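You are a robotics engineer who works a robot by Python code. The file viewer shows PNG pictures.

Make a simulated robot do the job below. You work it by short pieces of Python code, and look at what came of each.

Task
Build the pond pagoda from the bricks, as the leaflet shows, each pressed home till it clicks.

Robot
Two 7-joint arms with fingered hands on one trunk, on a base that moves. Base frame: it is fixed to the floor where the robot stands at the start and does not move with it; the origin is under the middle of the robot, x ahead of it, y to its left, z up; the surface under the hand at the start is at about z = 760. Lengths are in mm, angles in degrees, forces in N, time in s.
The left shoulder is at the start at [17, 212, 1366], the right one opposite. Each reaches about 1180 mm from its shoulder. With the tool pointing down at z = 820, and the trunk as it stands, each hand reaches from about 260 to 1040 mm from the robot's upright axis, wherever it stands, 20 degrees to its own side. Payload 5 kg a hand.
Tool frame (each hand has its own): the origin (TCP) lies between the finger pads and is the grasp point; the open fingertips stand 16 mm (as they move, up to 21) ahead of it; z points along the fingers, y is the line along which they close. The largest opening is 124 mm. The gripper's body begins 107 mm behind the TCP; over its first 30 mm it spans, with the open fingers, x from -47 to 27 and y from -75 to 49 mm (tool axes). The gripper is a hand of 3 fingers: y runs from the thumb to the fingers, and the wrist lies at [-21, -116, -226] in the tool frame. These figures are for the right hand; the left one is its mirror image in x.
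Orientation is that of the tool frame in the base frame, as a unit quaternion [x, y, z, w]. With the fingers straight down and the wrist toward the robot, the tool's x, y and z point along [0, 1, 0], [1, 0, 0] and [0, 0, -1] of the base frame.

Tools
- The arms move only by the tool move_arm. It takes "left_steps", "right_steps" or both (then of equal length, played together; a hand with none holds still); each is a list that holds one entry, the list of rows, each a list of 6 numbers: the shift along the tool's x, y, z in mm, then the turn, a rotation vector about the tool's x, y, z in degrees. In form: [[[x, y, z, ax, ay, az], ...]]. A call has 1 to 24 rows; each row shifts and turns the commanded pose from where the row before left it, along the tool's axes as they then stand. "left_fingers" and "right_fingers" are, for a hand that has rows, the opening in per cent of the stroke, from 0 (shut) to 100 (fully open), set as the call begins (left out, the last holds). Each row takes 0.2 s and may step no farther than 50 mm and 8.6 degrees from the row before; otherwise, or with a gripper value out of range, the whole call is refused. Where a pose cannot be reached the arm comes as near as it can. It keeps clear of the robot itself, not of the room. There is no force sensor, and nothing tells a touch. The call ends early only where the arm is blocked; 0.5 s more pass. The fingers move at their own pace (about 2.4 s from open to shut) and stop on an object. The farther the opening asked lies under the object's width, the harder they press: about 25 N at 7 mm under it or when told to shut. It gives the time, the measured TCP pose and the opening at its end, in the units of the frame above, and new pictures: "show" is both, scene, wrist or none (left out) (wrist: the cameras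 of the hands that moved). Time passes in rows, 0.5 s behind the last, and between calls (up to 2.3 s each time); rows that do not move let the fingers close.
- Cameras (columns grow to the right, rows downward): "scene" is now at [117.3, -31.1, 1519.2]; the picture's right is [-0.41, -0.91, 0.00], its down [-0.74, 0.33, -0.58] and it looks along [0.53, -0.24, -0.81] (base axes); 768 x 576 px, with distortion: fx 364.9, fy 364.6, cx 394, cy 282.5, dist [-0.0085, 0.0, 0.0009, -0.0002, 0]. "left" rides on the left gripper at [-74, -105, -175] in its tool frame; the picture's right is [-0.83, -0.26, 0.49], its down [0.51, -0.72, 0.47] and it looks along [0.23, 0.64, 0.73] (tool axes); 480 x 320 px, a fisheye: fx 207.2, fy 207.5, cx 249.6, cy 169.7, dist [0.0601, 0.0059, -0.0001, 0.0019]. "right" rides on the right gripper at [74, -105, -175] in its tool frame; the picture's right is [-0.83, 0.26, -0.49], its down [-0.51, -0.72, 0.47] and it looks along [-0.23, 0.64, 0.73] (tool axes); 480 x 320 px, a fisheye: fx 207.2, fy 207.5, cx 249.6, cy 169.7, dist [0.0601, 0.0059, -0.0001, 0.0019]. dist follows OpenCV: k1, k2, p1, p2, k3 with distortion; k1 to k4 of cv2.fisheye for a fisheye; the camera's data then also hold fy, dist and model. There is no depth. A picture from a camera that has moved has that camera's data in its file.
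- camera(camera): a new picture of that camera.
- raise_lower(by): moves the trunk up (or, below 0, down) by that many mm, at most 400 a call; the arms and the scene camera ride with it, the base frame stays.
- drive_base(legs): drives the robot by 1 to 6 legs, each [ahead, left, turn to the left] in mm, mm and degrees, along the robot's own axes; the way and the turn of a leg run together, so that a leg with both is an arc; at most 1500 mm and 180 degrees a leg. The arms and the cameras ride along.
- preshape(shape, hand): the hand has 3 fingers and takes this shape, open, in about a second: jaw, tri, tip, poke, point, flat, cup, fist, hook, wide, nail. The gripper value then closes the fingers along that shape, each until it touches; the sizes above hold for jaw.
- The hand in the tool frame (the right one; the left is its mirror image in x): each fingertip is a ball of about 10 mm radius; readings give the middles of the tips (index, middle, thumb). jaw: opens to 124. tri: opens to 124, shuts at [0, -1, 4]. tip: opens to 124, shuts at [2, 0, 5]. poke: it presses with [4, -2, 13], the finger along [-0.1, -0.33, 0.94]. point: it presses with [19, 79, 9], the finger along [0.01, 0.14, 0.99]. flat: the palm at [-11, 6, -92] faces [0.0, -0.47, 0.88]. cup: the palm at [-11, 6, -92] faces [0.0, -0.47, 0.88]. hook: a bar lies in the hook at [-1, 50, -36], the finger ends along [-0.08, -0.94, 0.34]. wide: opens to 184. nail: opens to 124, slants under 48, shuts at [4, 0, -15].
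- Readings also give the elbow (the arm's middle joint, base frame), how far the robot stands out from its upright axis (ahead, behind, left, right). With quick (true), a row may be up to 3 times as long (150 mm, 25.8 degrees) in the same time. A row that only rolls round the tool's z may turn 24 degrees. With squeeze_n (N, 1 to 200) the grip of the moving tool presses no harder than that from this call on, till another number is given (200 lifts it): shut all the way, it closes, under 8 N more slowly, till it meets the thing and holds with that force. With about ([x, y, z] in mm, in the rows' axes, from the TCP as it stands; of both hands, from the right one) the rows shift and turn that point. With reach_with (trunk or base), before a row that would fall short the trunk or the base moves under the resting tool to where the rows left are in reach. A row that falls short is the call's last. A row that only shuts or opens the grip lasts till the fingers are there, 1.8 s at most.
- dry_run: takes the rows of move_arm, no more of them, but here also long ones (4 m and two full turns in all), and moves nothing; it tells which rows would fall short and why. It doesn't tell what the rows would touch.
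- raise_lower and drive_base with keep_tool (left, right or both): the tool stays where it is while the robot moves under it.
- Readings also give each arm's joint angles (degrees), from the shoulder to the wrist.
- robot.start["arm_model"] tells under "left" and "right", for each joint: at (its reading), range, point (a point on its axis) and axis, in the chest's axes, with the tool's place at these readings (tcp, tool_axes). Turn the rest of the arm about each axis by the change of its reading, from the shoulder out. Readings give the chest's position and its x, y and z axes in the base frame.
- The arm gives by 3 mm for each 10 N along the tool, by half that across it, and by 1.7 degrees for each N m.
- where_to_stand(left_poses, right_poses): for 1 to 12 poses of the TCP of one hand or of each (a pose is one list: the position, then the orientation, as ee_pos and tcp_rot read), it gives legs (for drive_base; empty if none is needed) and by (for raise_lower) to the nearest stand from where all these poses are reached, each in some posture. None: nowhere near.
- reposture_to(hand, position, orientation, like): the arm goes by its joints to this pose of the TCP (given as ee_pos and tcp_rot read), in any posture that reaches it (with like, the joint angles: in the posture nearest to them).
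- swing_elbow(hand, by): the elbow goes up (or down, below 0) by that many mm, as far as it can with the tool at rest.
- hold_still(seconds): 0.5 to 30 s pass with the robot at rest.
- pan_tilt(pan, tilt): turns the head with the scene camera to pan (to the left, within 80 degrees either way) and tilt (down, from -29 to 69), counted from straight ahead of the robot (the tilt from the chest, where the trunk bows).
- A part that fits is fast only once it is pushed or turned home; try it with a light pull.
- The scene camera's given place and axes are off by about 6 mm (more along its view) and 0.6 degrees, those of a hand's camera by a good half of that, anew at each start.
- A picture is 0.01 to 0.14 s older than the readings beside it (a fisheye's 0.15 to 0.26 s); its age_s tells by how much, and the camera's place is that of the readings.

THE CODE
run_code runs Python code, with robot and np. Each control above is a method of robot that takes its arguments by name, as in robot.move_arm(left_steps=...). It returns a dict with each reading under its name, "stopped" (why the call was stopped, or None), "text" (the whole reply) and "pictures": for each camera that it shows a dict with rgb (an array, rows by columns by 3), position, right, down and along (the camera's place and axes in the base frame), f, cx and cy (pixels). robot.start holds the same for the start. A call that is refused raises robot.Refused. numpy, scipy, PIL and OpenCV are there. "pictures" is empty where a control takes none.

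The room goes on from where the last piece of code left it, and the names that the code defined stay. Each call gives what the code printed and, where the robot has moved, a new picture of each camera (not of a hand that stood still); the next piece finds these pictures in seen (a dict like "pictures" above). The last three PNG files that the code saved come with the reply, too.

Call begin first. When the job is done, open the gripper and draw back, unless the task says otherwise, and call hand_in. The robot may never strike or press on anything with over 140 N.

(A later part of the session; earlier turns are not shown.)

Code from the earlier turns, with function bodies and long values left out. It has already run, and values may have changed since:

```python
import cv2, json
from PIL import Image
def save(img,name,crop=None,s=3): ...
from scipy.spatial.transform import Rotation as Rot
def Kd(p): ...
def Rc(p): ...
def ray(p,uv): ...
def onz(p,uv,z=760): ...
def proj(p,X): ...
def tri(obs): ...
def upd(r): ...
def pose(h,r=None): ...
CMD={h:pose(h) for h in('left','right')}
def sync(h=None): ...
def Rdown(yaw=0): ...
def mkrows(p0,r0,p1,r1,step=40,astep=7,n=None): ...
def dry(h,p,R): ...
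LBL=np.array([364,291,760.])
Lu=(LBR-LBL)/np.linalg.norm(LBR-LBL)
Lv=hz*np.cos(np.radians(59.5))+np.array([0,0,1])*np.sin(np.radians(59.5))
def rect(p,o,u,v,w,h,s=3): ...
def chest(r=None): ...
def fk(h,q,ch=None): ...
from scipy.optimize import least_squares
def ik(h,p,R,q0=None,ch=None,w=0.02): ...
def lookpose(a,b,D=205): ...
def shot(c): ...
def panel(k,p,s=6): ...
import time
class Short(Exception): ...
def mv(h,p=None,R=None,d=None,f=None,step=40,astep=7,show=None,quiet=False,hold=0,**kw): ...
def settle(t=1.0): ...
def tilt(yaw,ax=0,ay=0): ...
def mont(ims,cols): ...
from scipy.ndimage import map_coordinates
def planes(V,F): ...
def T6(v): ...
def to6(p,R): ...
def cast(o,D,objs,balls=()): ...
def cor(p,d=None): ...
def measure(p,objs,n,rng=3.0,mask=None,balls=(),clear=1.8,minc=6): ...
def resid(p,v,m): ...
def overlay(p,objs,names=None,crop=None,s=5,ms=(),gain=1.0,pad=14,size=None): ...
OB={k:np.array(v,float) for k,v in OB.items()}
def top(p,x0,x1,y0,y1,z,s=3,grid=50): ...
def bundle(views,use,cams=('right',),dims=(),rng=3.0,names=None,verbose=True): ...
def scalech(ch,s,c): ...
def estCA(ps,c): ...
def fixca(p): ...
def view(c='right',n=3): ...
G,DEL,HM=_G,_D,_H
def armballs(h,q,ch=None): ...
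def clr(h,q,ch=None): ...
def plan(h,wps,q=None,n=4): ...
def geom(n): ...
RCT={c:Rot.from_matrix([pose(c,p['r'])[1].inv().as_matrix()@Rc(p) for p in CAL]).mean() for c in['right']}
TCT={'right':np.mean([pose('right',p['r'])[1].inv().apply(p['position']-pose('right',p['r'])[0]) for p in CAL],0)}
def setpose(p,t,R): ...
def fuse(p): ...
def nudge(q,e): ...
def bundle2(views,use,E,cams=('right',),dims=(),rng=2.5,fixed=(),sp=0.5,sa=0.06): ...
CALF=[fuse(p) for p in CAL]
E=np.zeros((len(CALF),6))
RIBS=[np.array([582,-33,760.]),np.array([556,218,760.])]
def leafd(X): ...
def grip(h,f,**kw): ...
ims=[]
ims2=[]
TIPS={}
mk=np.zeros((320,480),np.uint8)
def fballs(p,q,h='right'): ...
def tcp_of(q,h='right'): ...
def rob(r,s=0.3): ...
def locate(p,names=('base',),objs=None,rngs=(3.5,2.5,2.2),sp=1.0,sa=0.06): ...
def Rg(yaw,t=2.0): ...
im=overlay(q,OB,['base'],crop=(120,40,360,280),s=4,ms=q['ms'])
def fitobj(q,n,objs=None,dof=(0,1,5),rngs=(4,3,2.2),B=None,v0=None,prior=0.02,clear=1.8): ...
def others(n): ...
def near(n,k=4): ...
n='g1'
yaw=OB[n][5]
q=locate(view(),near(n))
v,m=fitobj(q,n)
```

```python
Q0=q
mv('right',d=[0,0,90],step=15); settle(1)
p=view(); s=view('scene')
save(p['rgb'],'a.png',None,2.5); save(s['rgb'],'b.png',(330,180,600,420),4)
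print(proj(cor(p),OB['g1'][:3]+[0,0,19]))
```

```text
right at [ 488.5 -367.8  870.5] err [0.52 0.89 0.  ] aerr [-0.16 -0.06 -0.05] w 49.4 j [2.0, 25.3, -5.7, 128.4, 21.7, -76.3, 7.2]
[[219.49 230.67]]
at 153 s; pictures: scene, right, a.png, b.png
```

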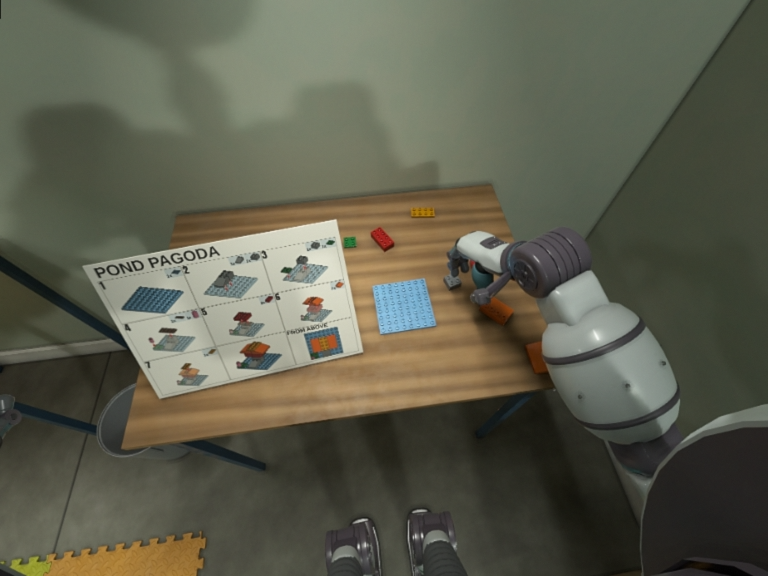

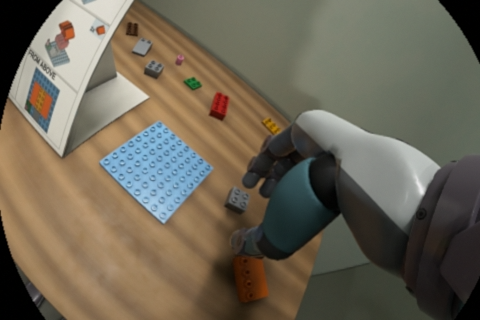

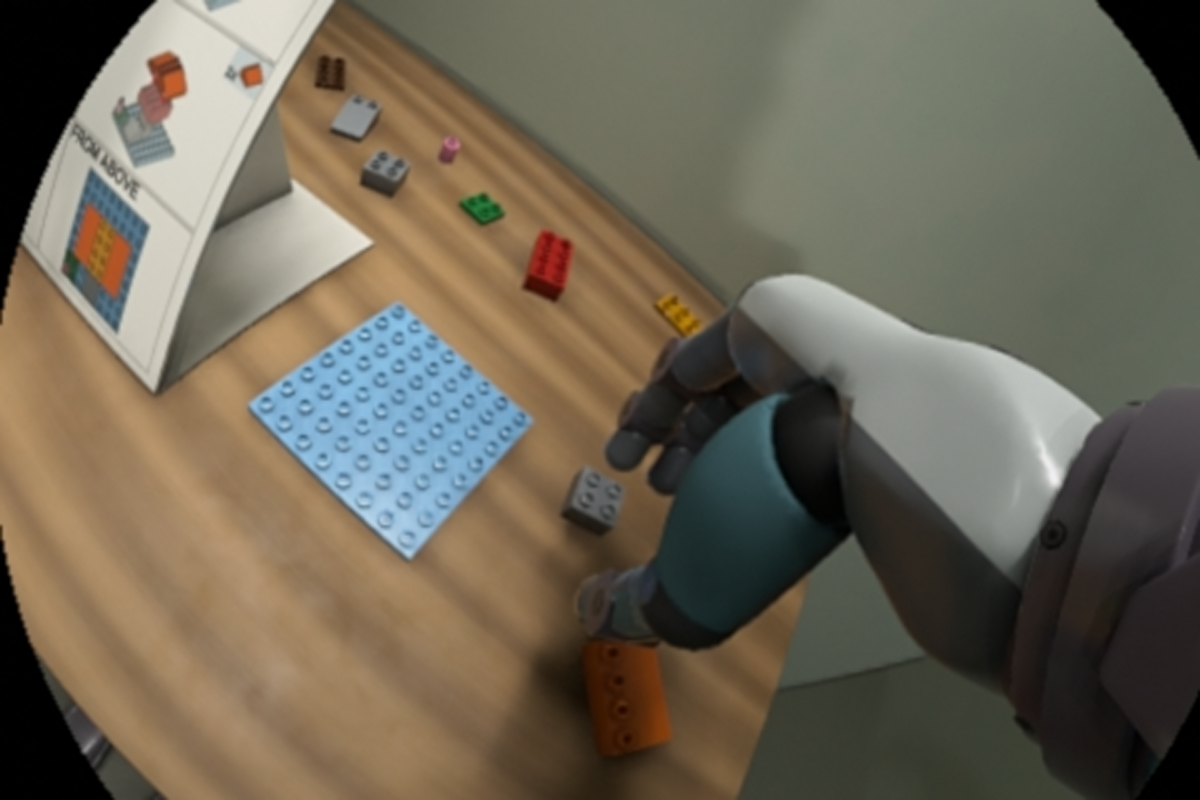

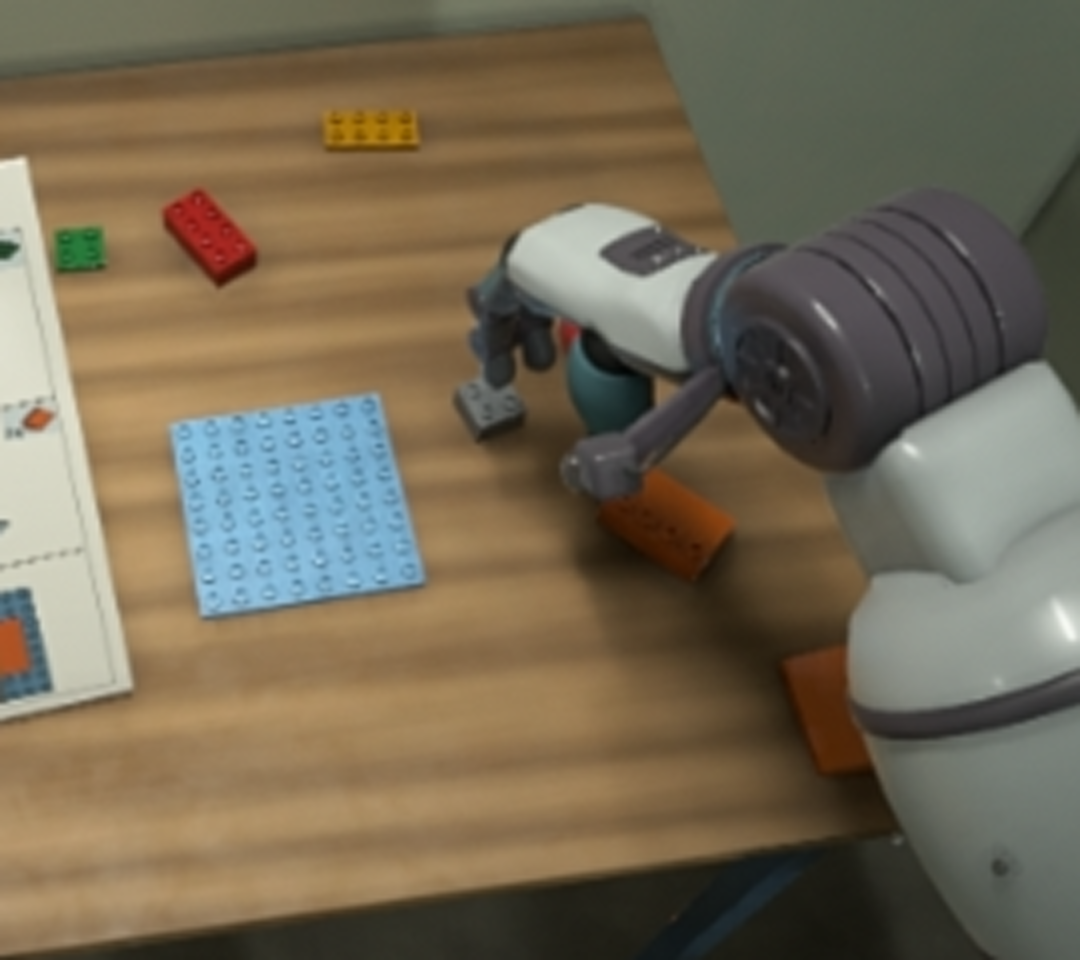

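```python
q=locate(p,['base','r1','green']); print(q['e'])
c=onz(q,(239,197),781); print(c)
best=None
for a in(5,15,25):
    v,m=fitobj(q,'g1',v0=[c[0],c[1],G['tz'],0,0,a],rngs=(5,4,3,2.2)); print(v,len(m['w']),np.median(np.abs(resid(q,v,m))))
    if a==15: OB['g1']=v
for n in('o1','r1','green','g2','gs','brown'): print(n,fitobj(q,n)[0]-OB[n])
Image.fromarray(np.hstack([overlay(q,OB,['g1'],size=600,pad=25),overlay(Q0,OB,['g1'],size=600,pad=35,gain=1.8)])).save('a.png')
```

```text
[-0.37  0.76  0.13  0.02  0.    0.01]
[ 555.77 -362.89  781.  ]
[ 554.82 -364.3   761.51    0.      0.     15.84] 27 0.05682651501807292
[ 554.82 -364.3   761.51    0.      0.     15.86] 27 0.054363185241694
[ 554.82 -364.3   761.51    0.      0.     15.89] 27 0.056616579203801344
o1 [ 0.93 -3.19  0.    0.    0.    0.07]
r1 [ 0.26 -0.09  0.    0.    0.    0.27]
green [-0.42  0.01  0.    0.    0.    0.11]
g2 [-0.28 -0.2   0.    0.    0.   -0.51]
gs [1.06 0.51 0.   0.   0.   0.27]
brown [-2.35  3.23  0.    0.    0.   -2.68]
at 153 s; pictures: a.png
```

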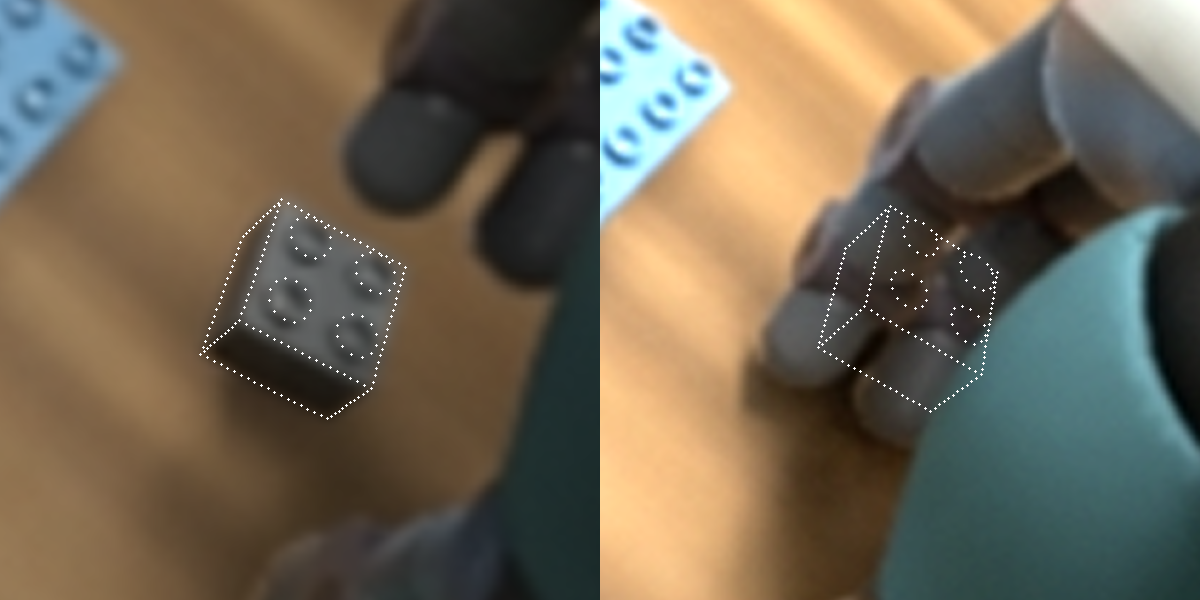

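```python
def check(n,refs=None,show='a.png',gain=1.5,**kw):
    settle(1); q=locate(view(),refs or near(n)); v,m=fitobj(q,n,**kw); t,R=tcp_of(q)
    k=0 if m is None else len(m['w'])
    print('tcp',t,'e',q['e'][:3],n,v[[0,1,5]],'moved',(v-OB[n])[[0,1,5]],'pts',k,'res',None if not k else round(float(np.median(np.abs(resid(q,v,m)))),2))
    if show: Image.fromarray(overlay(q,{**OB,n:v},[n],size=700,pad=30,ms=[m],gain=gain)).save(show)
    return q,v,k
n='g1'; yaw=OB[n][5]
mv('right',[*OB[n][:2],812],Rg(yaw),step=20)
q,v,k=check(n)
```

```text
right at [ 553.4 -364.6  811.9] err [-1.42 -0.3  -0.1 ] aerr [-0.09 -0.14 -0.18] w 49.4 j [8.0, 23.7, -9.3, 115.4, 22.1, -69.1, 3.2]
tcp [ 553.72 -365.04  811.96] e [ 0.02 -0.28 -0.05] g1 [ 554.97 -363.59   16.61] moved [0.15 0.71 0.75] pts 45 res 0.03
at 156 s; pictures: scene, right, a.png
```

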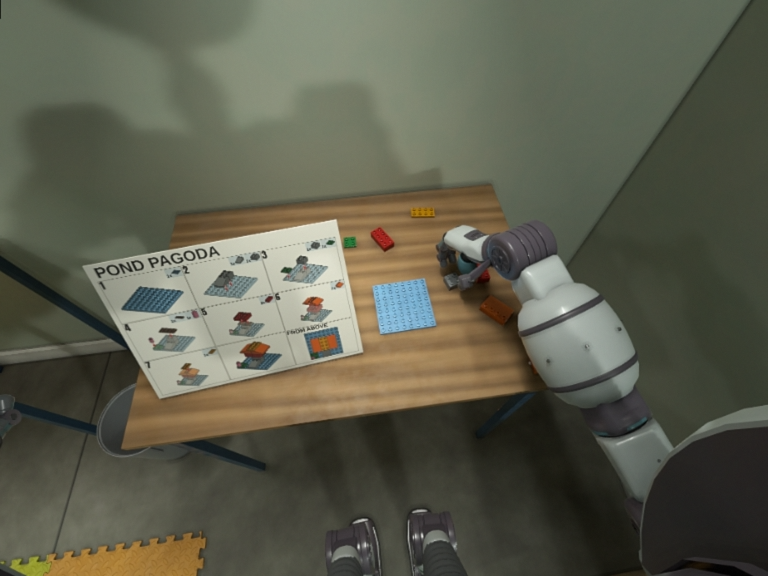

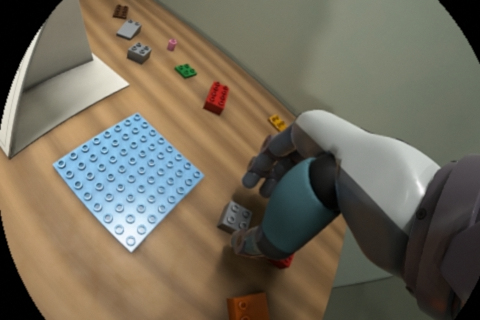

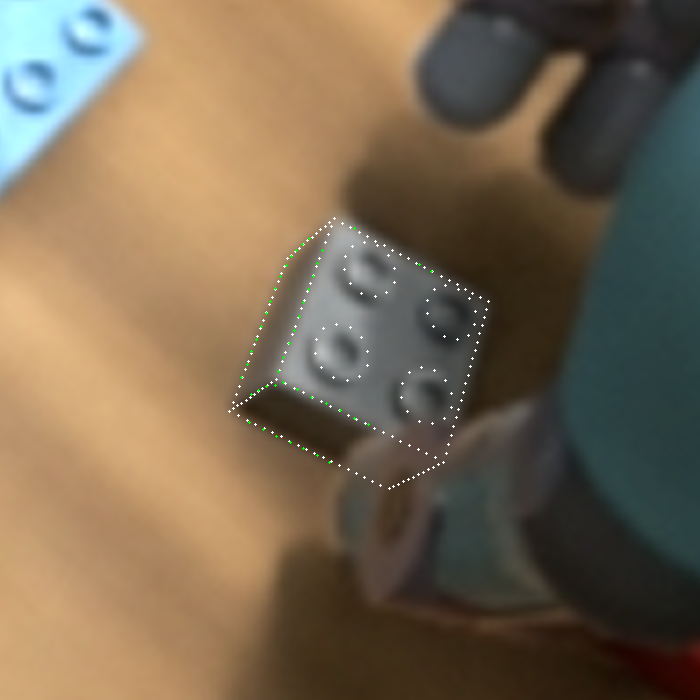

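```python
OB[n]=v; t,R=tcp_of(q); err=t-CMD['right'][0]
mv('right',np.r_[v[:2],780.7]-err,Rg(v[5]),step=8)
q,v,k=check(n)
if k>15 and np.abs(v-OB[n])[:2].max()<2:
    r=grip('right',0,squeeze_n=20); r=settle(1); print(r['right_width'],r['right_fingertips'])
    q,v,k=check(n,show='b.png'); QG=q
```

```text
right at [ 556.9 -363.2  780. ] err [ 0.83 -0.35 -0.74] aerr [-0.14  0.01  0.31] w 49.4 j [7.5, 23.4, -10.4, 111.8, 22.1, -65.2, 1.5]
tcp [ 556.23 -362.37  779.65] e [-0.03  0.87 -0.31] g1 [ 554.73 -363.5    15.92] moved [-0.24  0.09 -0.69] pts 45 res 0.03
27.3 [[13.4, 22.0, 5.3], [-12.6, 23.0, 3.4], [0.1, -24.4, 3.1]]
tcp [ 556.27 -362.35  779.6 ] e [-0.04  0.89 -0.35] g1 [ 556.83 -362.86   18.28] moved [1.86 0.73 1.67] pts 29 res 0.03
at 162 s; pictures: scene, right, a.png, b.png
```

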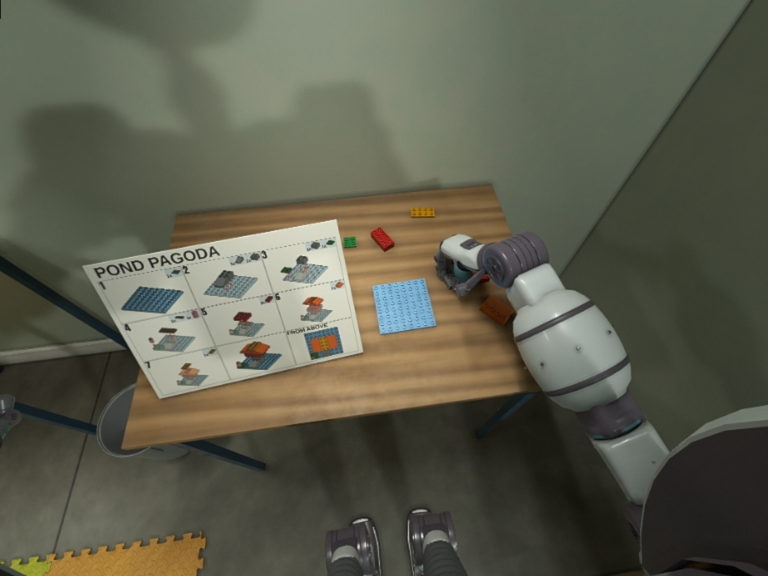

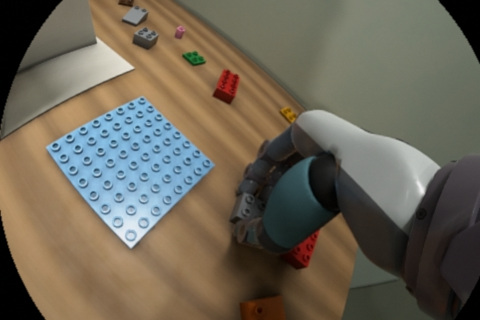

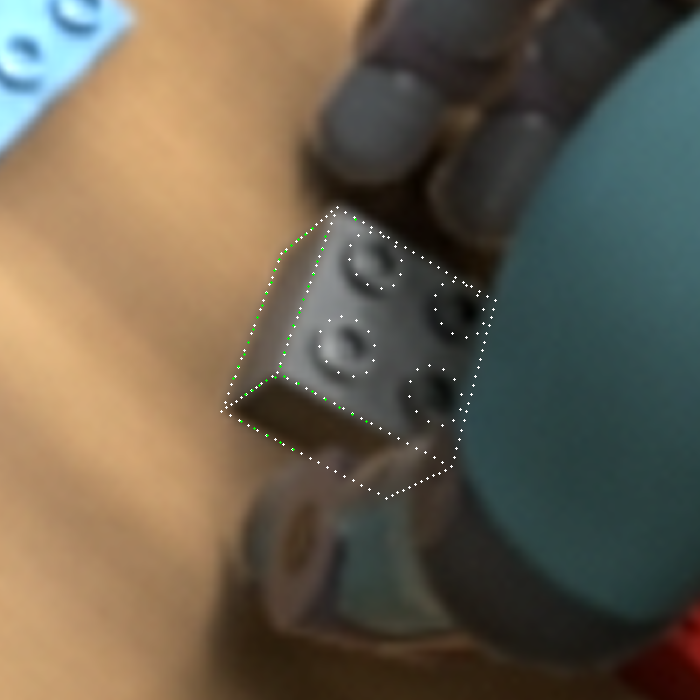

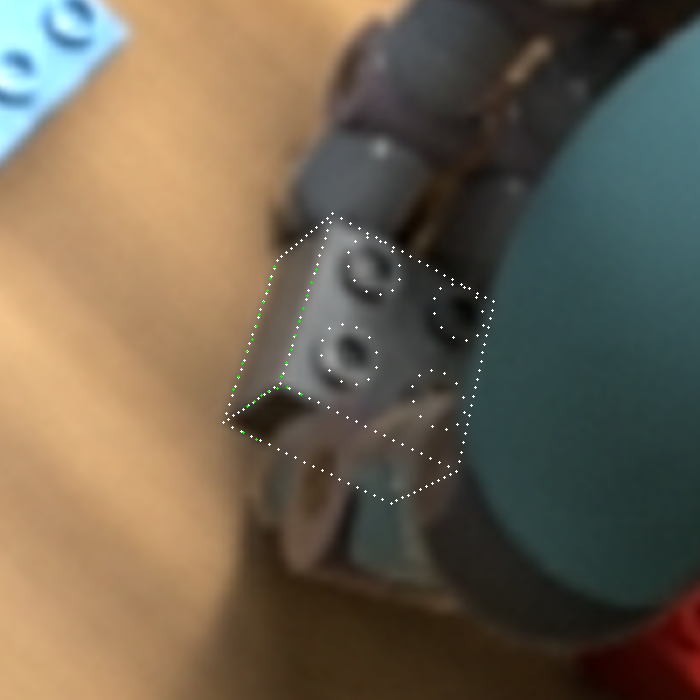

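```python
def inhand(q,v):
    t,R=tcp_of(q); p,Rb=T6(v); return R.inv().apply(p-t),R.inv()*Rb
def fromhand(t,R,I): return to6(t+R.apply(I[0]),R*I[1])
INH=inhand(QG,v); print(INH[0])
HB,H,HP=G['HB'],G['H'],G['HP']
GOAL=dict(g1=(0,0,HB,0),gs=(-40,0,HB,0),g2=(0,0,HB+H,0),green=(-48,48,HB,0),pink=(-56,56,HB+HP,0),brown=(0,0,HB+2*H,90),r1=(0,16,HB+2*H+HP,0),r2=(0,-16,HB+2*H+HP,0),o2=(0,24,HB+3*H+HP,-90),o1=(0,-24,HB+3*H+HP,90),yel=(0,0,HB+4*H+HP,0))
def goal(n,extra=0):
    b=OB['base']; x,y,z,a=GOAL[n]; d=Rot.from_euler('z',b[5],degrees=True).apply([x,y,z]); return np.r_[b[:3]+d,0,0,b[5]+a+extra]
def fitheld(q,n,I,sig=(2,2,0.25,1.0,1.0,3),rngs=(3,2.2),clear=1.8):
    t,R=tcp_of(q); v0=fromhand(t,R,I); v=v0.copy(); objs=dict(OB); B=fballs(q,q); sig=np.array(sig,float); m=None
    for rng in rngs:
        objs[n]=v; m=measure(q,objs,n,rng,HM['right'],B,clear=clear,minc=4)
        if m is None: break
        s=least_squares(lambda w:np.r_[rob(resid(q,w,m),.3)*2,(w-v0)/sig],v,max_nfev=20); v=s.x
    return v,v0,m
def look(n,refs=('base',),show='a.png',gain=1.5,wait=1,extra=0,pad=45,**kw):
    if wait: settle(wait)
    p=view(); t,R=tcp_of(cor(fuse(p))); objs={**OB,n:fromhand(t,R,INH)}
    q=locate(p,refs,objs); v,v0,m=fitheld(q,n,INH,**kw); g=goal(n,extra); t,R=tcp_of(q)
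    k=0 if m is None else len(m['w'])
    print('tcp-cmd',t-CMD['right'][0],'e',q['e'][:3],'| slip',v-v0,'pts',k,'res',None if not k else round(float(np.median(np.abs(resid(q,v,m)))),2),'| off goal',v-g,'w',p['r']['right_width'])
    if show: Image.fromarray(overlay(q,{**OB,n:v},[n],size=900,pad=pad,ms=[m]+q['ms'],gain=gain)).save(show)
    return q,v
def tcpfor(v,I):
    p,Rb=T6(v); R=Rb*I[1].inv(); return p-R.apply(I[0]),R
mv('right',d=[0,0,45],step=10)
q,v=look(n,show='a.png')
t,R=tcpfor(goal(n)+[0,0,25,0,0,0],INH); mv('right',t,R,step=20)
q,v=look(n,show='b.png')
```

```text
[-0.59 -0.24 18.1 ]
right at [ 555.5 -363.1  824.8] err [-0.57 -0.25 -0.94] aerr [-0.2  -0.08  0.22] w 25.6 j [9.1, 23.9, -9.2, 116.5, 23.0, -70.8, 2.6]
tcp-cmd [-0.73 -0.19 -1.14] e [-0.49  0.11 -0.05] | slip [-0.29  0.36 -0.01 -0.33 -0.15 -1.61] pts 27 res 0.04 | off goal [  46.28 -125.37   38.59   -0.36   -0.13   14.91] w 25.6
right at [ 506.7 -236.6  809.6] err [-2.23  0.58 -1.4 ] aerr [-0.17  0.03  0.19] w 25.6 j [5.8, 12.1, -21.9, 121.1, -6.7, -77.3, 25.3]
tcp-cmd [-1.5   0.76 -1.29] e [ 0.06  0.43 -0.22] | slip [-0.54  0.38 -0.01 -0.29 -0.16 -2.2 ] pts 17 res 0.04 | off goal [-2.07  1.11 23.7  -0.41 -0.05 -1.93] w 25.6
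at 167 s; pictures: scene, right, a.png, b.png
```

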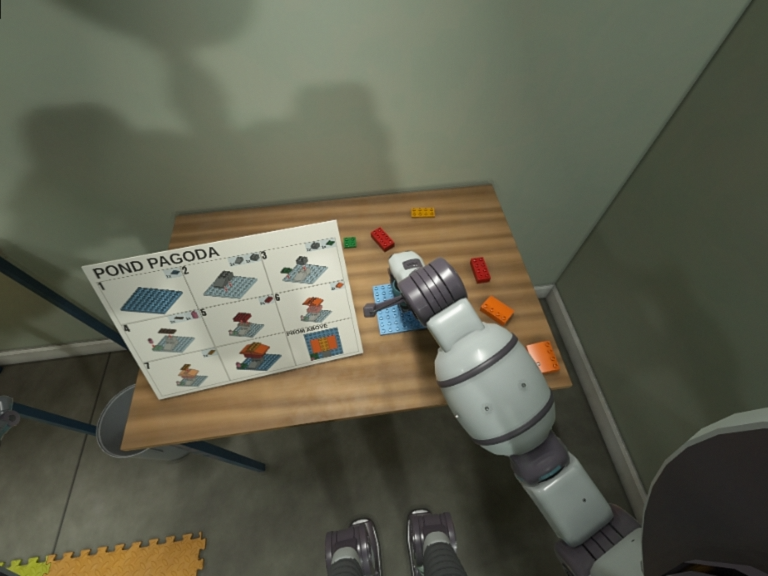

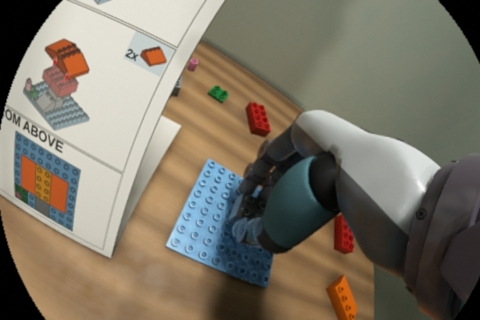

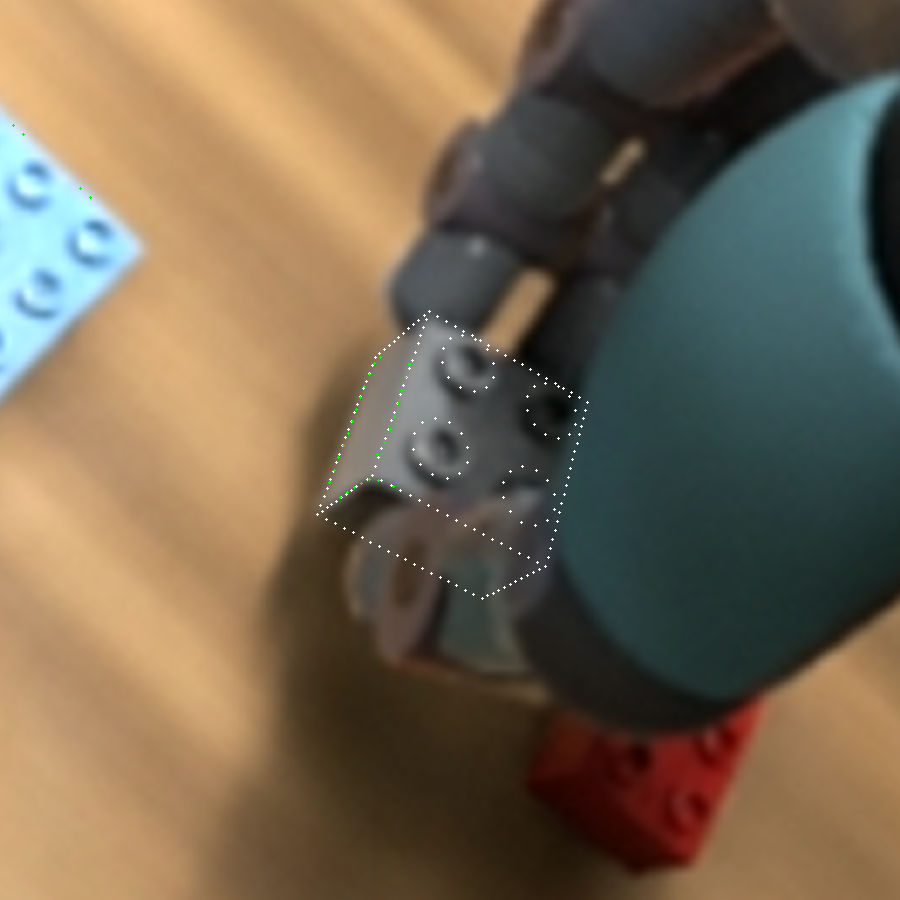

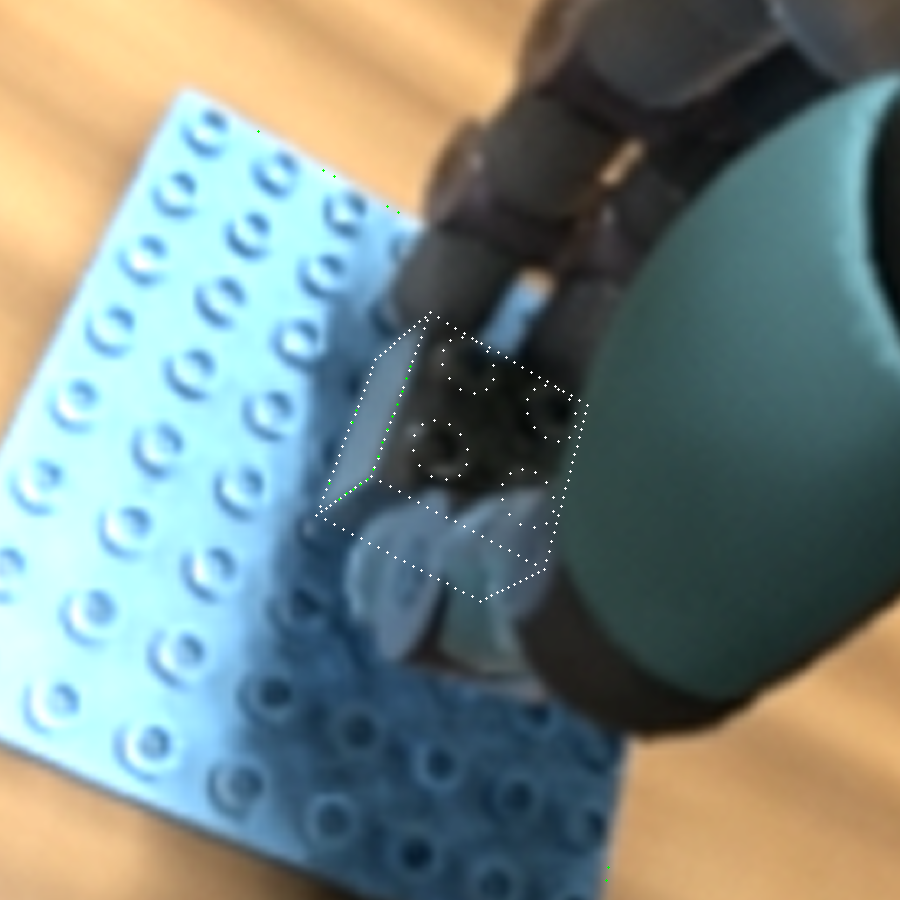

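```python
from scipy.ndimage import gaussian_filter
SP=dict(ri=3.2,psf={'right':0.95,'left':0.7,'scene':0.7},depth=3.6)
def lin(p):
    if 'lin' not in p: p['lin']=(p['rgb']/150.)**2.0@np.array([.3,.55,.15])
    return p['lin']
def studs(q,objs,n,B=(),mask=None,rng=2.0,dbg=None):
    k=list(objs).index(n); V,F,st=geom(n); t,R=T6(objs[n]); o=np.array(q['position']); sh,ro,ri=G['sh'],G['sr'],SP['ri']
    C=R.apply(st+[0,0,sh/2])+t; uv=proj(q,C); L=lin(q); Hh,W=L.shape; ol=R.inv().apply(o-t); out=[]
    th=np.linspace(0,2*np.pi,8,endpoint=False); ring=np.r_[np.c_[np.cos(th)*6.3,np.sin(th)*6.3,np.zeros(8)],np.c_[np.cos(th)*5.2,np.sin(th)*5.2,np.full(8,sh)]]
    X=R.apply((st[:,None]+ring).reshape(-1,3))+t; D=X-o; dl=np.linalg.norm(D,axis=1); dep,lab=cast(o,D/dl[:,None],objs,B)
    vis=((dep>dl-1)|(lab==k*100+99)).reshape(len(st),-1).all(1); U=proj(q,X).reshape(len(st),-1,2)
    ss=3; sub=(np.arange(ss)-1)/ss; psf=SP['psf'][q['cam']]
    for i in np.where(vis)[0]:
        x0,y0=np.floor(U[i].min(0)).astype(int)-5; x1,y1=np.ceil(U[i].max(0)).astype(int)+6
        if x0<0 or y0<0 or x1>W or y1>Hh or min(x1-x0,y1-y0)<16: continue
        if mask is not None and mask[y0+4:y1-4,x0+4:x1-4].any(): continue
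        if q['cam']!='scene' and np.hypot(uv[i,0]-q['cx'],uv[i,1]-q['cy'])>225: continue
        xs=(np.arange(x0,x1)[:,None]+sub).ravel(); ys=(np.arange(y0,y1)[:,None]+sub).ravel(); gx,gy=np.meshgrid(xs,ys)
        # local affine ray model
        d0=R.inv().apply(ray(q,[uv[i],uv[i]+[1,0],uv[i]-[1,0],uv[i]+[0,1],uv[i]-[0,1]]))
        Dl=d0[0]+(gx-uv[i,0])[...,None]*(d0[1]-d0[2])/2+(gy-uv[i,1])[...,None]*(d0[3]-d0[4])/2
        oc=ol-st[i]; a=oc[:2]+Dl[...,:2]*((sh-oc[2])/Dl[...,2])[...,None]; b=oc[:2]+Dl[...,:2]*((0-oc[2])/Dl[...,2])[...,None]
        e=b-a; A=(e**2).sum(-1)+1e-9; Bq=(a*e).sum(-1); ra2=(a**2).sum(-1); rb=np.linalg.norm(b,axis=-1)
        disc=Bq**2-A*(ra2-ro**2); s=(-Bq-np.sqrt(np.maximum(disc,0)))/A; outer=(ra2>ro**2)&(disc>0)&(s>0)&(s<1); no=(a+e*s[...,None])/ro
        si=(-Bq+np.sqrt(np.maximum(Bq**2-A*(ra2-ri**2),0)))/A; inn=ra2<ri**2; iw=inn&(si<SP['depth']/sh); ni=(a+e*si[...,None])/ri
        ann=(ra2<=ro**2)&~inn; flat=(ra2>ro**2)&~outer
        bs=[ann,inn&~iw,outer,outer*no[...,0],outer*no[...,1],iw,iw*ni[...,0],iw*ni[...,1],flat*np.exp(-(rb-ro).clip(0)/1.5)]
        bs=gaussian_filter(np.stack(bs).astype(np.float32),(0,psf*ss,psf*ss),mode='nearest')
        reg=((np.abs(b).max(-1)<7.0)|(ra2<5.7**2))[1::ss,1::ss]; py,px=np.where(reg); y=L[py+y0,px+x0]
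        if len(y)<30: continue
        base=np.c_[np.ones(len(y)),(px-px.mean())/10,(py-py.mean())/10]
        def design(d): return np.c_[base,np.stack([map_coordinates(z,[(py-d[1])*ss+1,(px-d[0])*ss+1],order=1,mode='nearest') for z in bs],1)]
        lam=np.r_[0,0,0,.3,.05,.02,.1,.1,.02,.1,.1,.3]
        def res(d):
            Md=design(d); c=np.linalg.solve(Md.T@Md+np.diag(lam**2+1e-9),Md.T@y); return np.r_[y-Md@c,lam*c]
        d=np.zeros(2)
        for it in range(4):
            r0=res(d); J=np.stack([(res(d+e_)-r0)/.2 for e_ in np.eye(2)*.2],1); dd=-np.linalg.solve(J.T@J+1e-9*np.eye(2),J.T@r0); d=d+np.clip(dd,-.8,.8)
            if np.abs(dd).max()<.02: break
        r0=res(d); y0_=y-base@np.linalg.lstsq(base,y,rcond=None)[0]; fr=(r0**2).sum()/(y0_**2).sum()
        if dbg is not None: dbg.append((fr,d))
        if fr<0.45 and np.abs(d).max()<rng: out.append((i,uv[i]+d,np.clip(1.5*(1-fr)**2,.3,1.3)))
    if not out: return None
    return dict(n=n,si=np.array([z[0] for z in out]),uv=np.array([z[1] for z in out]),w=np.array([z[2] for z in out]))
_resid=resid
def resid(p,v,m):
    if 'si' not in m: return _resid(p,v,m)
    t,R=T6(v); X=R.apply(geom(m['n'])[2][m['si']]+[0,0,G['sh']/2])+t
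    return ((proj(p,X)-m['uv'])*m['w'][:,None]).ravel()
QC=[nudge(cor(p),e) for p,e in zip(CALF,E)]
OB0={**OB,'g1':np.array([487.98,-368.69,G['tz'],0,0,14.27])}
t0=time.time()
for ri,psf,sh,ro in[(3.2,.95,3.6,4.7),(2.6,.95,3.6,4.7),(3.2,.75,3.6,4.7),(3.2,1.15,3.6,4.7),(3.2,.95,4.4,4.7),(3.2,.95,3.0,4.7),(3.2,.95,3.6,4.3)]:
    SP['ri']=ri;SP['psf']['right']=psf;G['sh']=sh;SP['depth']=sh;G['sr']=ro; o=[]
    for i in(1,7,12):
        dbg=[]; m=studs(QC[i],OB0,'base',mask=HM['right'],dbg=dbg); o.append((round(np.median([z[0] for z in dbg]),3),np.median([z[1] for z in dbg],0)))
    print(ri,psf,sh,ro,o)
print(time.time()-t0)
```

```text
3.2 0.95 3.6 4.7 [(np.float64(0.091), array([-0.03, -0.01])), (np.float64(0.042), array([ 0.05, -0.23])), (np.float64(0.095), array([-0.08, -0.19]))]
2.6 0.95 3.6 4.7 [(np.float64(0.113), array([-0.02, -0.06])), (np.float64(0.052), array([ 0.06, -0.26])), (np.float64(0.122), array([-0.09, -0.22]))]
3.2 0.75 3.6 4.7 [(np.float64(0.081), array([-0.  , -0.01])), (np.float64(0.039), array([ 0.08, -0.22])), (np.float64(0.062), array([-0.08, -0.19]))]
3.2 1.15 3.6 4.7 [(np.float64(0.122), array([-0.06, -0.01])), (np.float64(0.072), array([ 0.04, -0.23])), (np.float64(0.138), array([-0.06, -0.19]))]
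3.2 0.95 4.4 4.7 [(np.float64(0.091), array([-0.11,  0.07])), (np.float64(0.05), array([-0.06, -0.02])), (np.float64(0.096), array([ 0.05, -0.08]))]
3.2 0.95 3.0 4.7 [(np.float64(0.092), array([ 0.02, -0.11])), (np.float64(0.043), array([ 0.15, -0.4 ])), (np.float64(0.092), array([-0.17, -0.32]))]
3.2 0.95 3.6 4.3 [(np.float64(0.098), array([-0.09,  0.13])), (np.float64(0.049), array([ 0.01, -0.09])), (np.float64(0.11), array([-0.  , -0.08]))]
14.649925947189331
at 167 s; pictures: none, as the robot has not moved
```

```python
SP['psf']['right']=0.8
for ri,sh,ro in[(3.2,3.6,4.7),(3.2,4.0,4.7),(3.2,4.5,4.7),(3.2,4.0,4.5),(3.2,4.0,4.9),(3.5,4.0,4.7),(2.9,4.0,4.7)]:
    SP['ri']=ri;G['sh']=sh;SP['depth']=sh;G['sr']=ro; o=[]
    for i in(6,7,12,13):
        dbg=[]; m=studs(QC[i],OB0,'base',mask=HM['right'],dbg=dbg); o.append((float(round(np.median([z[0] for z in dbg]),4)),np.median([z[1] for z in dbg],0).round(2).tolist()))
    print(ri,sh,ro,o)
```

```text
3.2 3.6 4.7 [(0.0369, [0.09, -0.02]), (0.0379, [0.07, -0.23]), (0.0667, [-0.08, -0.19]), (0.0703, [0.13, -0.08])]
3.2 4.0 4.7 [(0.0374, [0.05, 0.07]), (0.0351, [0.01, -0.11]), (0.0653, [-0.04, -0.13]), (0.0685, [0.21, -0.01])]
3.2 4.5 4.7 [(0.0404, [-0.01, 0.2]), (0.0414, [-0.07, 0.03]), (0.0681, [0.06, -0.04]), (0.0696, [0.25, 0.09])]
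3.2 4.0 4.5 [(0.0406, [0.02, 0.13]), (0.0385, [-0.03, -0.04]), (0.0718, [0.01, -0.07]), (0.073, [0.21, 0.07])]
3.2 4.0 4.9 [(0.0381, [0.08, -0.0]), (0.0396, [0.06, -0.2]), (0.0709, [-0.07, -0.2]), (0.0698, [0.15, -0.1])]
3.5 4.0 4.7 [(0.0406, [0.04, 0.1]), (0.0421, [0.02, -0.08]), (0.0798, [-0.03, -0.11]), (0.0821, [0.22, 0.0])]
2.9 4.0 4.7 [(0.0413, [0.05, 0.06]), (0.0429, [-0.0, -0.13]), (0.0727, [-0.04, -0.15]), (0.0753, [0.19, -0.02])]
at 167 s; pictures: none, as the robot has not moved
```

```python
SP['ri']=3.2;G['sh']=4.0;SP['depth']=4.0;G['sr']=4.7
def meas(q,objs,n,rng,B,st=True,**kw):
    h=q['cam']; out=[measure(q,objs,n,rng,HM.get(h),B,**kw)]
    if st and rng<3.6: out.append(studs(q,objs,n,B,HM.get(h),rng=min(rng,2.5)))
    return [m for m in out if m is not None]
def locate(p,names=('base',),objs=None,rngs=(3.5,2.2),sp=1.0,sa=0.06):
    objs=objs or OB; q0=cor(fuse(p)); e=np.zeros(6); h=p['cam']; lin(q0)
    for rng in rngs:
        q=nudge(q0,e); B=fballs(p,q,h) if h!='scene' else ()
        ms=[m for n in names for m in meas(q,objs,n,rng,B)]
        if 'flt' in q: q0['flt']=q['flt']
        if not ms: break
        def f(e):
            q=nudge(q0,e); return np.r_[rob(np.concatenate([resid(q,objs[m['n']],m) for m in ms]),.3 if rng<3 else .8),e/[sp,sp,sp,sa,sa,sa]]
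        s=least_squares(f,e,max_nfev=15); e=s.x
    q=nudge(q0,e); q['e']=e; q['ms']=ms
    q['stat']=[(m['n']+('S' if 'si' in m else ''),len(m['w']),round(float(np.median(np.abs(resid(q,objs[m['n']],m)))),2)) for m in ms]
    return q
def fitv(q,n,v0,sig,objs=None,rngs=(3,2.2),clear=1.8,B=None):
    objs=dict(objs or OB); v=np.array(v0,float); v0=v.copy(); sig=np.array(sig,float); ms=[]
    if B is None: B=fballs(q,q,q['cam']) if q['cam']!='scene' else ()
    for rng in rngs:
        objs[n]=v; ms=meas(q,objs,n,rng,B,clear=clear,minc=4)
        if not ms: break
        s=least_squares(lambda w:np.r_[rob(np.concatenate([resid(q,w,m)*(2 if 'si' in m else 1) for m in ms]),.3 if rng<=3 else .8)*2,(w-v0)/sig],v,max_nfev=20); v=s.x
    st=[('S' if 'si' in m else 'E',len(m['w']),round(float(np.median(np.abs(resid(q,v,m)))),2)) for m in ms]
    return v,ms,st
def check(n,refs=None,show='a.png',gain=1.5,sig=(10,10,.01,.01,.01,10),wait=1,rngs=(4.5,3,2.2)):
    if wait: settle(wait)
    q=locate(view(),refs or near(n)); v,ms,st=fitv(q,n,OB[n],sig,rngs=rngs); t,R=tcp_of(q)
    print('tcp',t,'-cmd',t-CMD['right'][0],'e',q['e'][:3],q['stat'],'\n  ',n,v,'moved',(v-OB[n]),st)
    if show: Image.fromarray(overlay(q,{**OB,n:v},[n],size=700,pad=30,ms=ms,gain=gain)).save(show)
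    return q,v,sum(s[1] for s in st)
def look(n,refs=('base',),show='a.png',gain=1.5,wait=1,extra=0,pad=45,sig=(1,1,.2,.7,.7,1.5)):
    if wait: settle(wait)
    p=view(); t,R=tcp_of(cor(fuse(p))); objs={**OB,n:fromhand(t,R,INH)}
    q=locate(p,refs,objs); t,R=tcp_of(q); v0=fromhand(t,R,INH); v,ms,st=fitv(q,n,v0,sig); g=goal(n,extra)
    print('tcp-cmd',t-CMD['right'][0],'e',q['e'][:3],q['stat'],'\n   slip',v-v0,st,'| off goal',v-g,'w',p['r']['right_width'])
    if show: Image.fromarray(overlay(q,{**OB,n:v},[n],size=900,pad=pad,ms=ms+q['ms'],gain=gain)).save(show)
    return q,v
def step_to(q,v,g,dz,gain=1.0,rot=True,**kw):
    """shift the commanded pose so that the held part goes from v to g+dz"""
    p,Rb=T6(v); pg,Rgl=T6(g); dR=Rgl*Rb.inv() if rot else Rot.from_euler('z',g[5]-v[5],degrees=True); t,R=tcp_of(q)
    tn=pg+[0,0,dz]+dR.apply(t-p); c,Rcm=CMD['right']
    return mv('right',c+(tn-t)*gain,dR*Rcm,step=6,quiet=True,**kw)
q,v=look(n,show=None); INH=inhand(q,v)
step_to(q,v,goal(n),7,rot=False)
for i in range(3):
    q,v=look(n)
    if np.abs((v-goal(n))[:2]).max()<.3: break
    step_to(q,v,goal(n),7,rot=False)
```

```text
tcp-cmd [-1.66  0.51 -1.1 ] e [-0.08  0.21 -0.04] [('base', 6, 0.04), ('baseS', 31, 0.12)] 
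   slip [-0.05  0.43 -0.01 -0.2  -0.15 -1.59] [('E', 17, 0.07)] | off goal [-1.74  0.91 23.89 -0.32 -0.04 -1.33] w 25.6
tcp-cmd [-1.13 -0.04 -0.62] e [0.42 0.87 0.34] [('base', 8, 0.13), ('baseS', 28, 0.08)] 
   slip [-0.4  -0.33  0.    0.17 -0.15 -0.2 ] [('E', 20, 0.04), ('S', 1, 0.15)] | off goal [ 0.11 -0.9   7.48 -0.2  -0.12 -0.61] w 25.7
tcp-cmd [-1.15  0.76 -1.31] e [ 0.22  0.82 -0.17] [('base', 7, 0.05), ('baseS', 27, 0.1)] 
   slip [-0.43 -0.4   0.    0.08 -0.16 -0.08] [('E', 25, 0.04), ('S', 1, 0.19)] | off goal [-0.04  0.72  6.31 -0.36 -0.18  0.38] w 25.7
tcp-cmd [-1.38  0.08 -1.52] e [-0.4  -0.09 -0.15] [('base', 8, 0.06), ('baseS', 29, 0.08)] 
   slip [-0.4  -0.25 -0.    0.2  -0.13  0.16] [('E', 22, 0.05), ('S', 1, 0.23)] | off goal [-0.19 -0.51  6.79 -0.17 -0.16  0.06] w 25.7
at 174 s; pictures: scene, right, a.png
```

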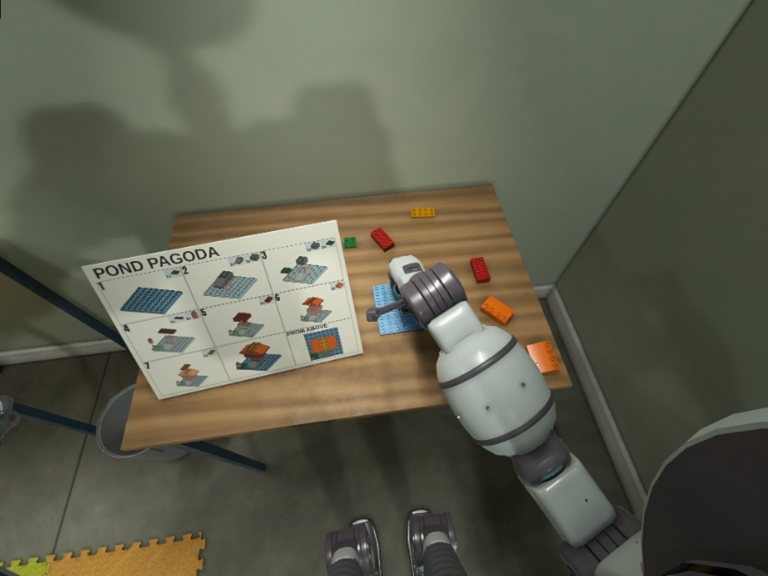

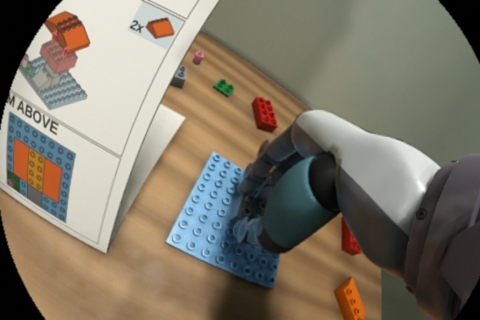

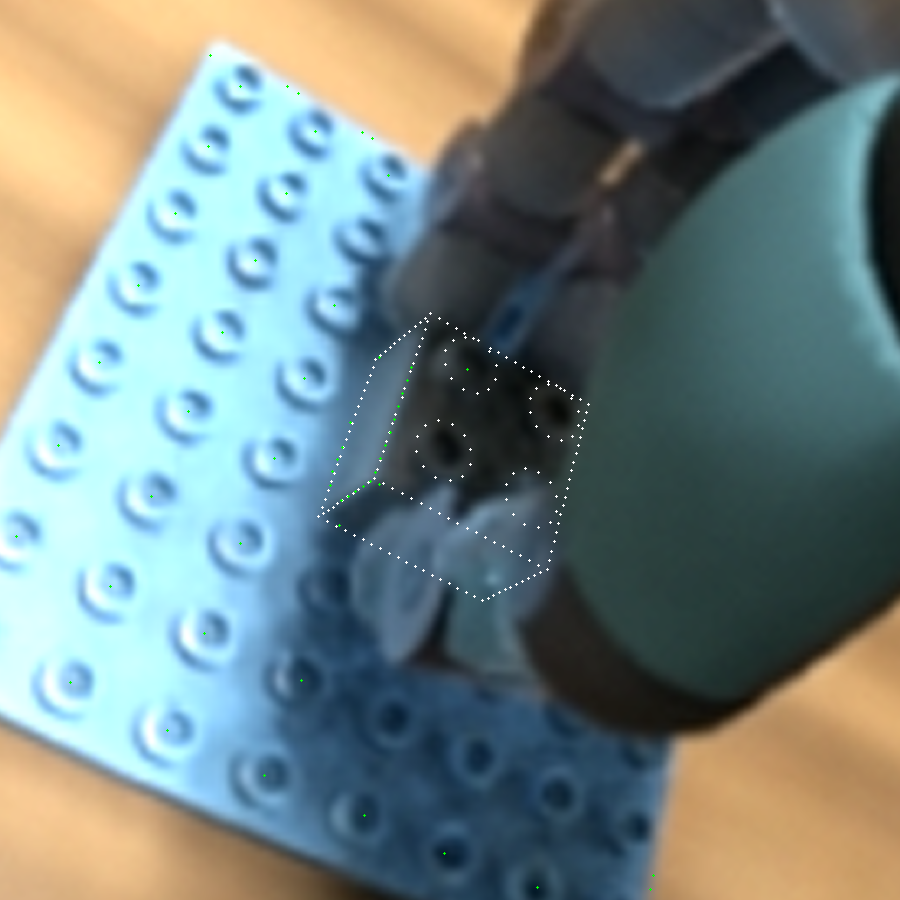

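```python
q,v=look(n,show=None,wait=0)
for dz in(4.5,2,0,-2):
    g=goal(n); d=np.r_[(g-v)[:2]*(.5 if dz>3 else 0),0]; d[2]=(dz-(v-g)[2]) if dz==4.5 else (-2.5 if dz==2 else -2)
    mv('right',d=d,step=4,quiet=True); print('aim',dz); q,v=look(n)
```

```text
tcp-cmd [-1.65 -0.38 -1.68] e [-0.53 -1.16 -0.57] [('base', 8, 0.05), ('baseS', 29, 0.08)] 
   slip [-0.53 -0.36 -0.    0.12 -0.17 -0.33] [('E', 22, 0.04), ('S', 1, 0.18)] | off goal [-0.38 -0.58  6.84 -0.26 -0.26 -0.47] w 25.9
aim 4.5
tcp-cmd [-1.4   0.24 -1.35] e [ 0.23  0.11 -0.01] [('base', 7, 0.05), ('baseS', 28, 0.07)] 
   slip [-0.57 -0.32 -0.    0.32 -0.12 -0.98] [('E', 22, 0.05), ('S', 2, 0.19)] | off goal [ 0.01  0.38  4.83 -0.06 -0.19 -1.07] w 25.9
aim 2
tcp-cmd [-1.79  0.03 -0.21] e [-0.09 -2.07 -0.06] [('base', 7, 0.12), ('baseS', 27, 0.1)] 
   slip [-0.48 -0.18  0.    0.5  -0.06 -0.3 ] [('E', 25, 0.07), ('S', 2, 0.26)] | off goal [-0.32  0.31  3.48  0.12 -0.06 -0.38] w 25.9
aim 0
tcp-cmd [-1.84  0.02  1.34] e [-0.15 -2.06 -0.16] [('base', 7, 0.05), ('baseS', 27, 0.12)] 
   slip [-0.37 -0.09 -0.01  0.3  -0.14 -0.04] [('E', 28, 0.05), ('S', 2, 0.34)] | off goal [-0.22  0.39  3.02 -0.07 -0.24 -0.13] w 25.9
aim -2
tcp-cmd [-1.7   0.04  2.76] e [-0.01 -0.64  0.35] [('base', 7, 0.15), ('baseS', 26, 0.1)] 
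   slip [-0.31 -0.2  -0.    0.23 -0.05 -0.02] [('E', 27, 0.04), ('S', 1, 0.36)] | off goal [-0.01  0.26  2.44 -0.25 -0.19 -0.08] w 26.2
at 180 s; pictures: scene, right, a.png
```

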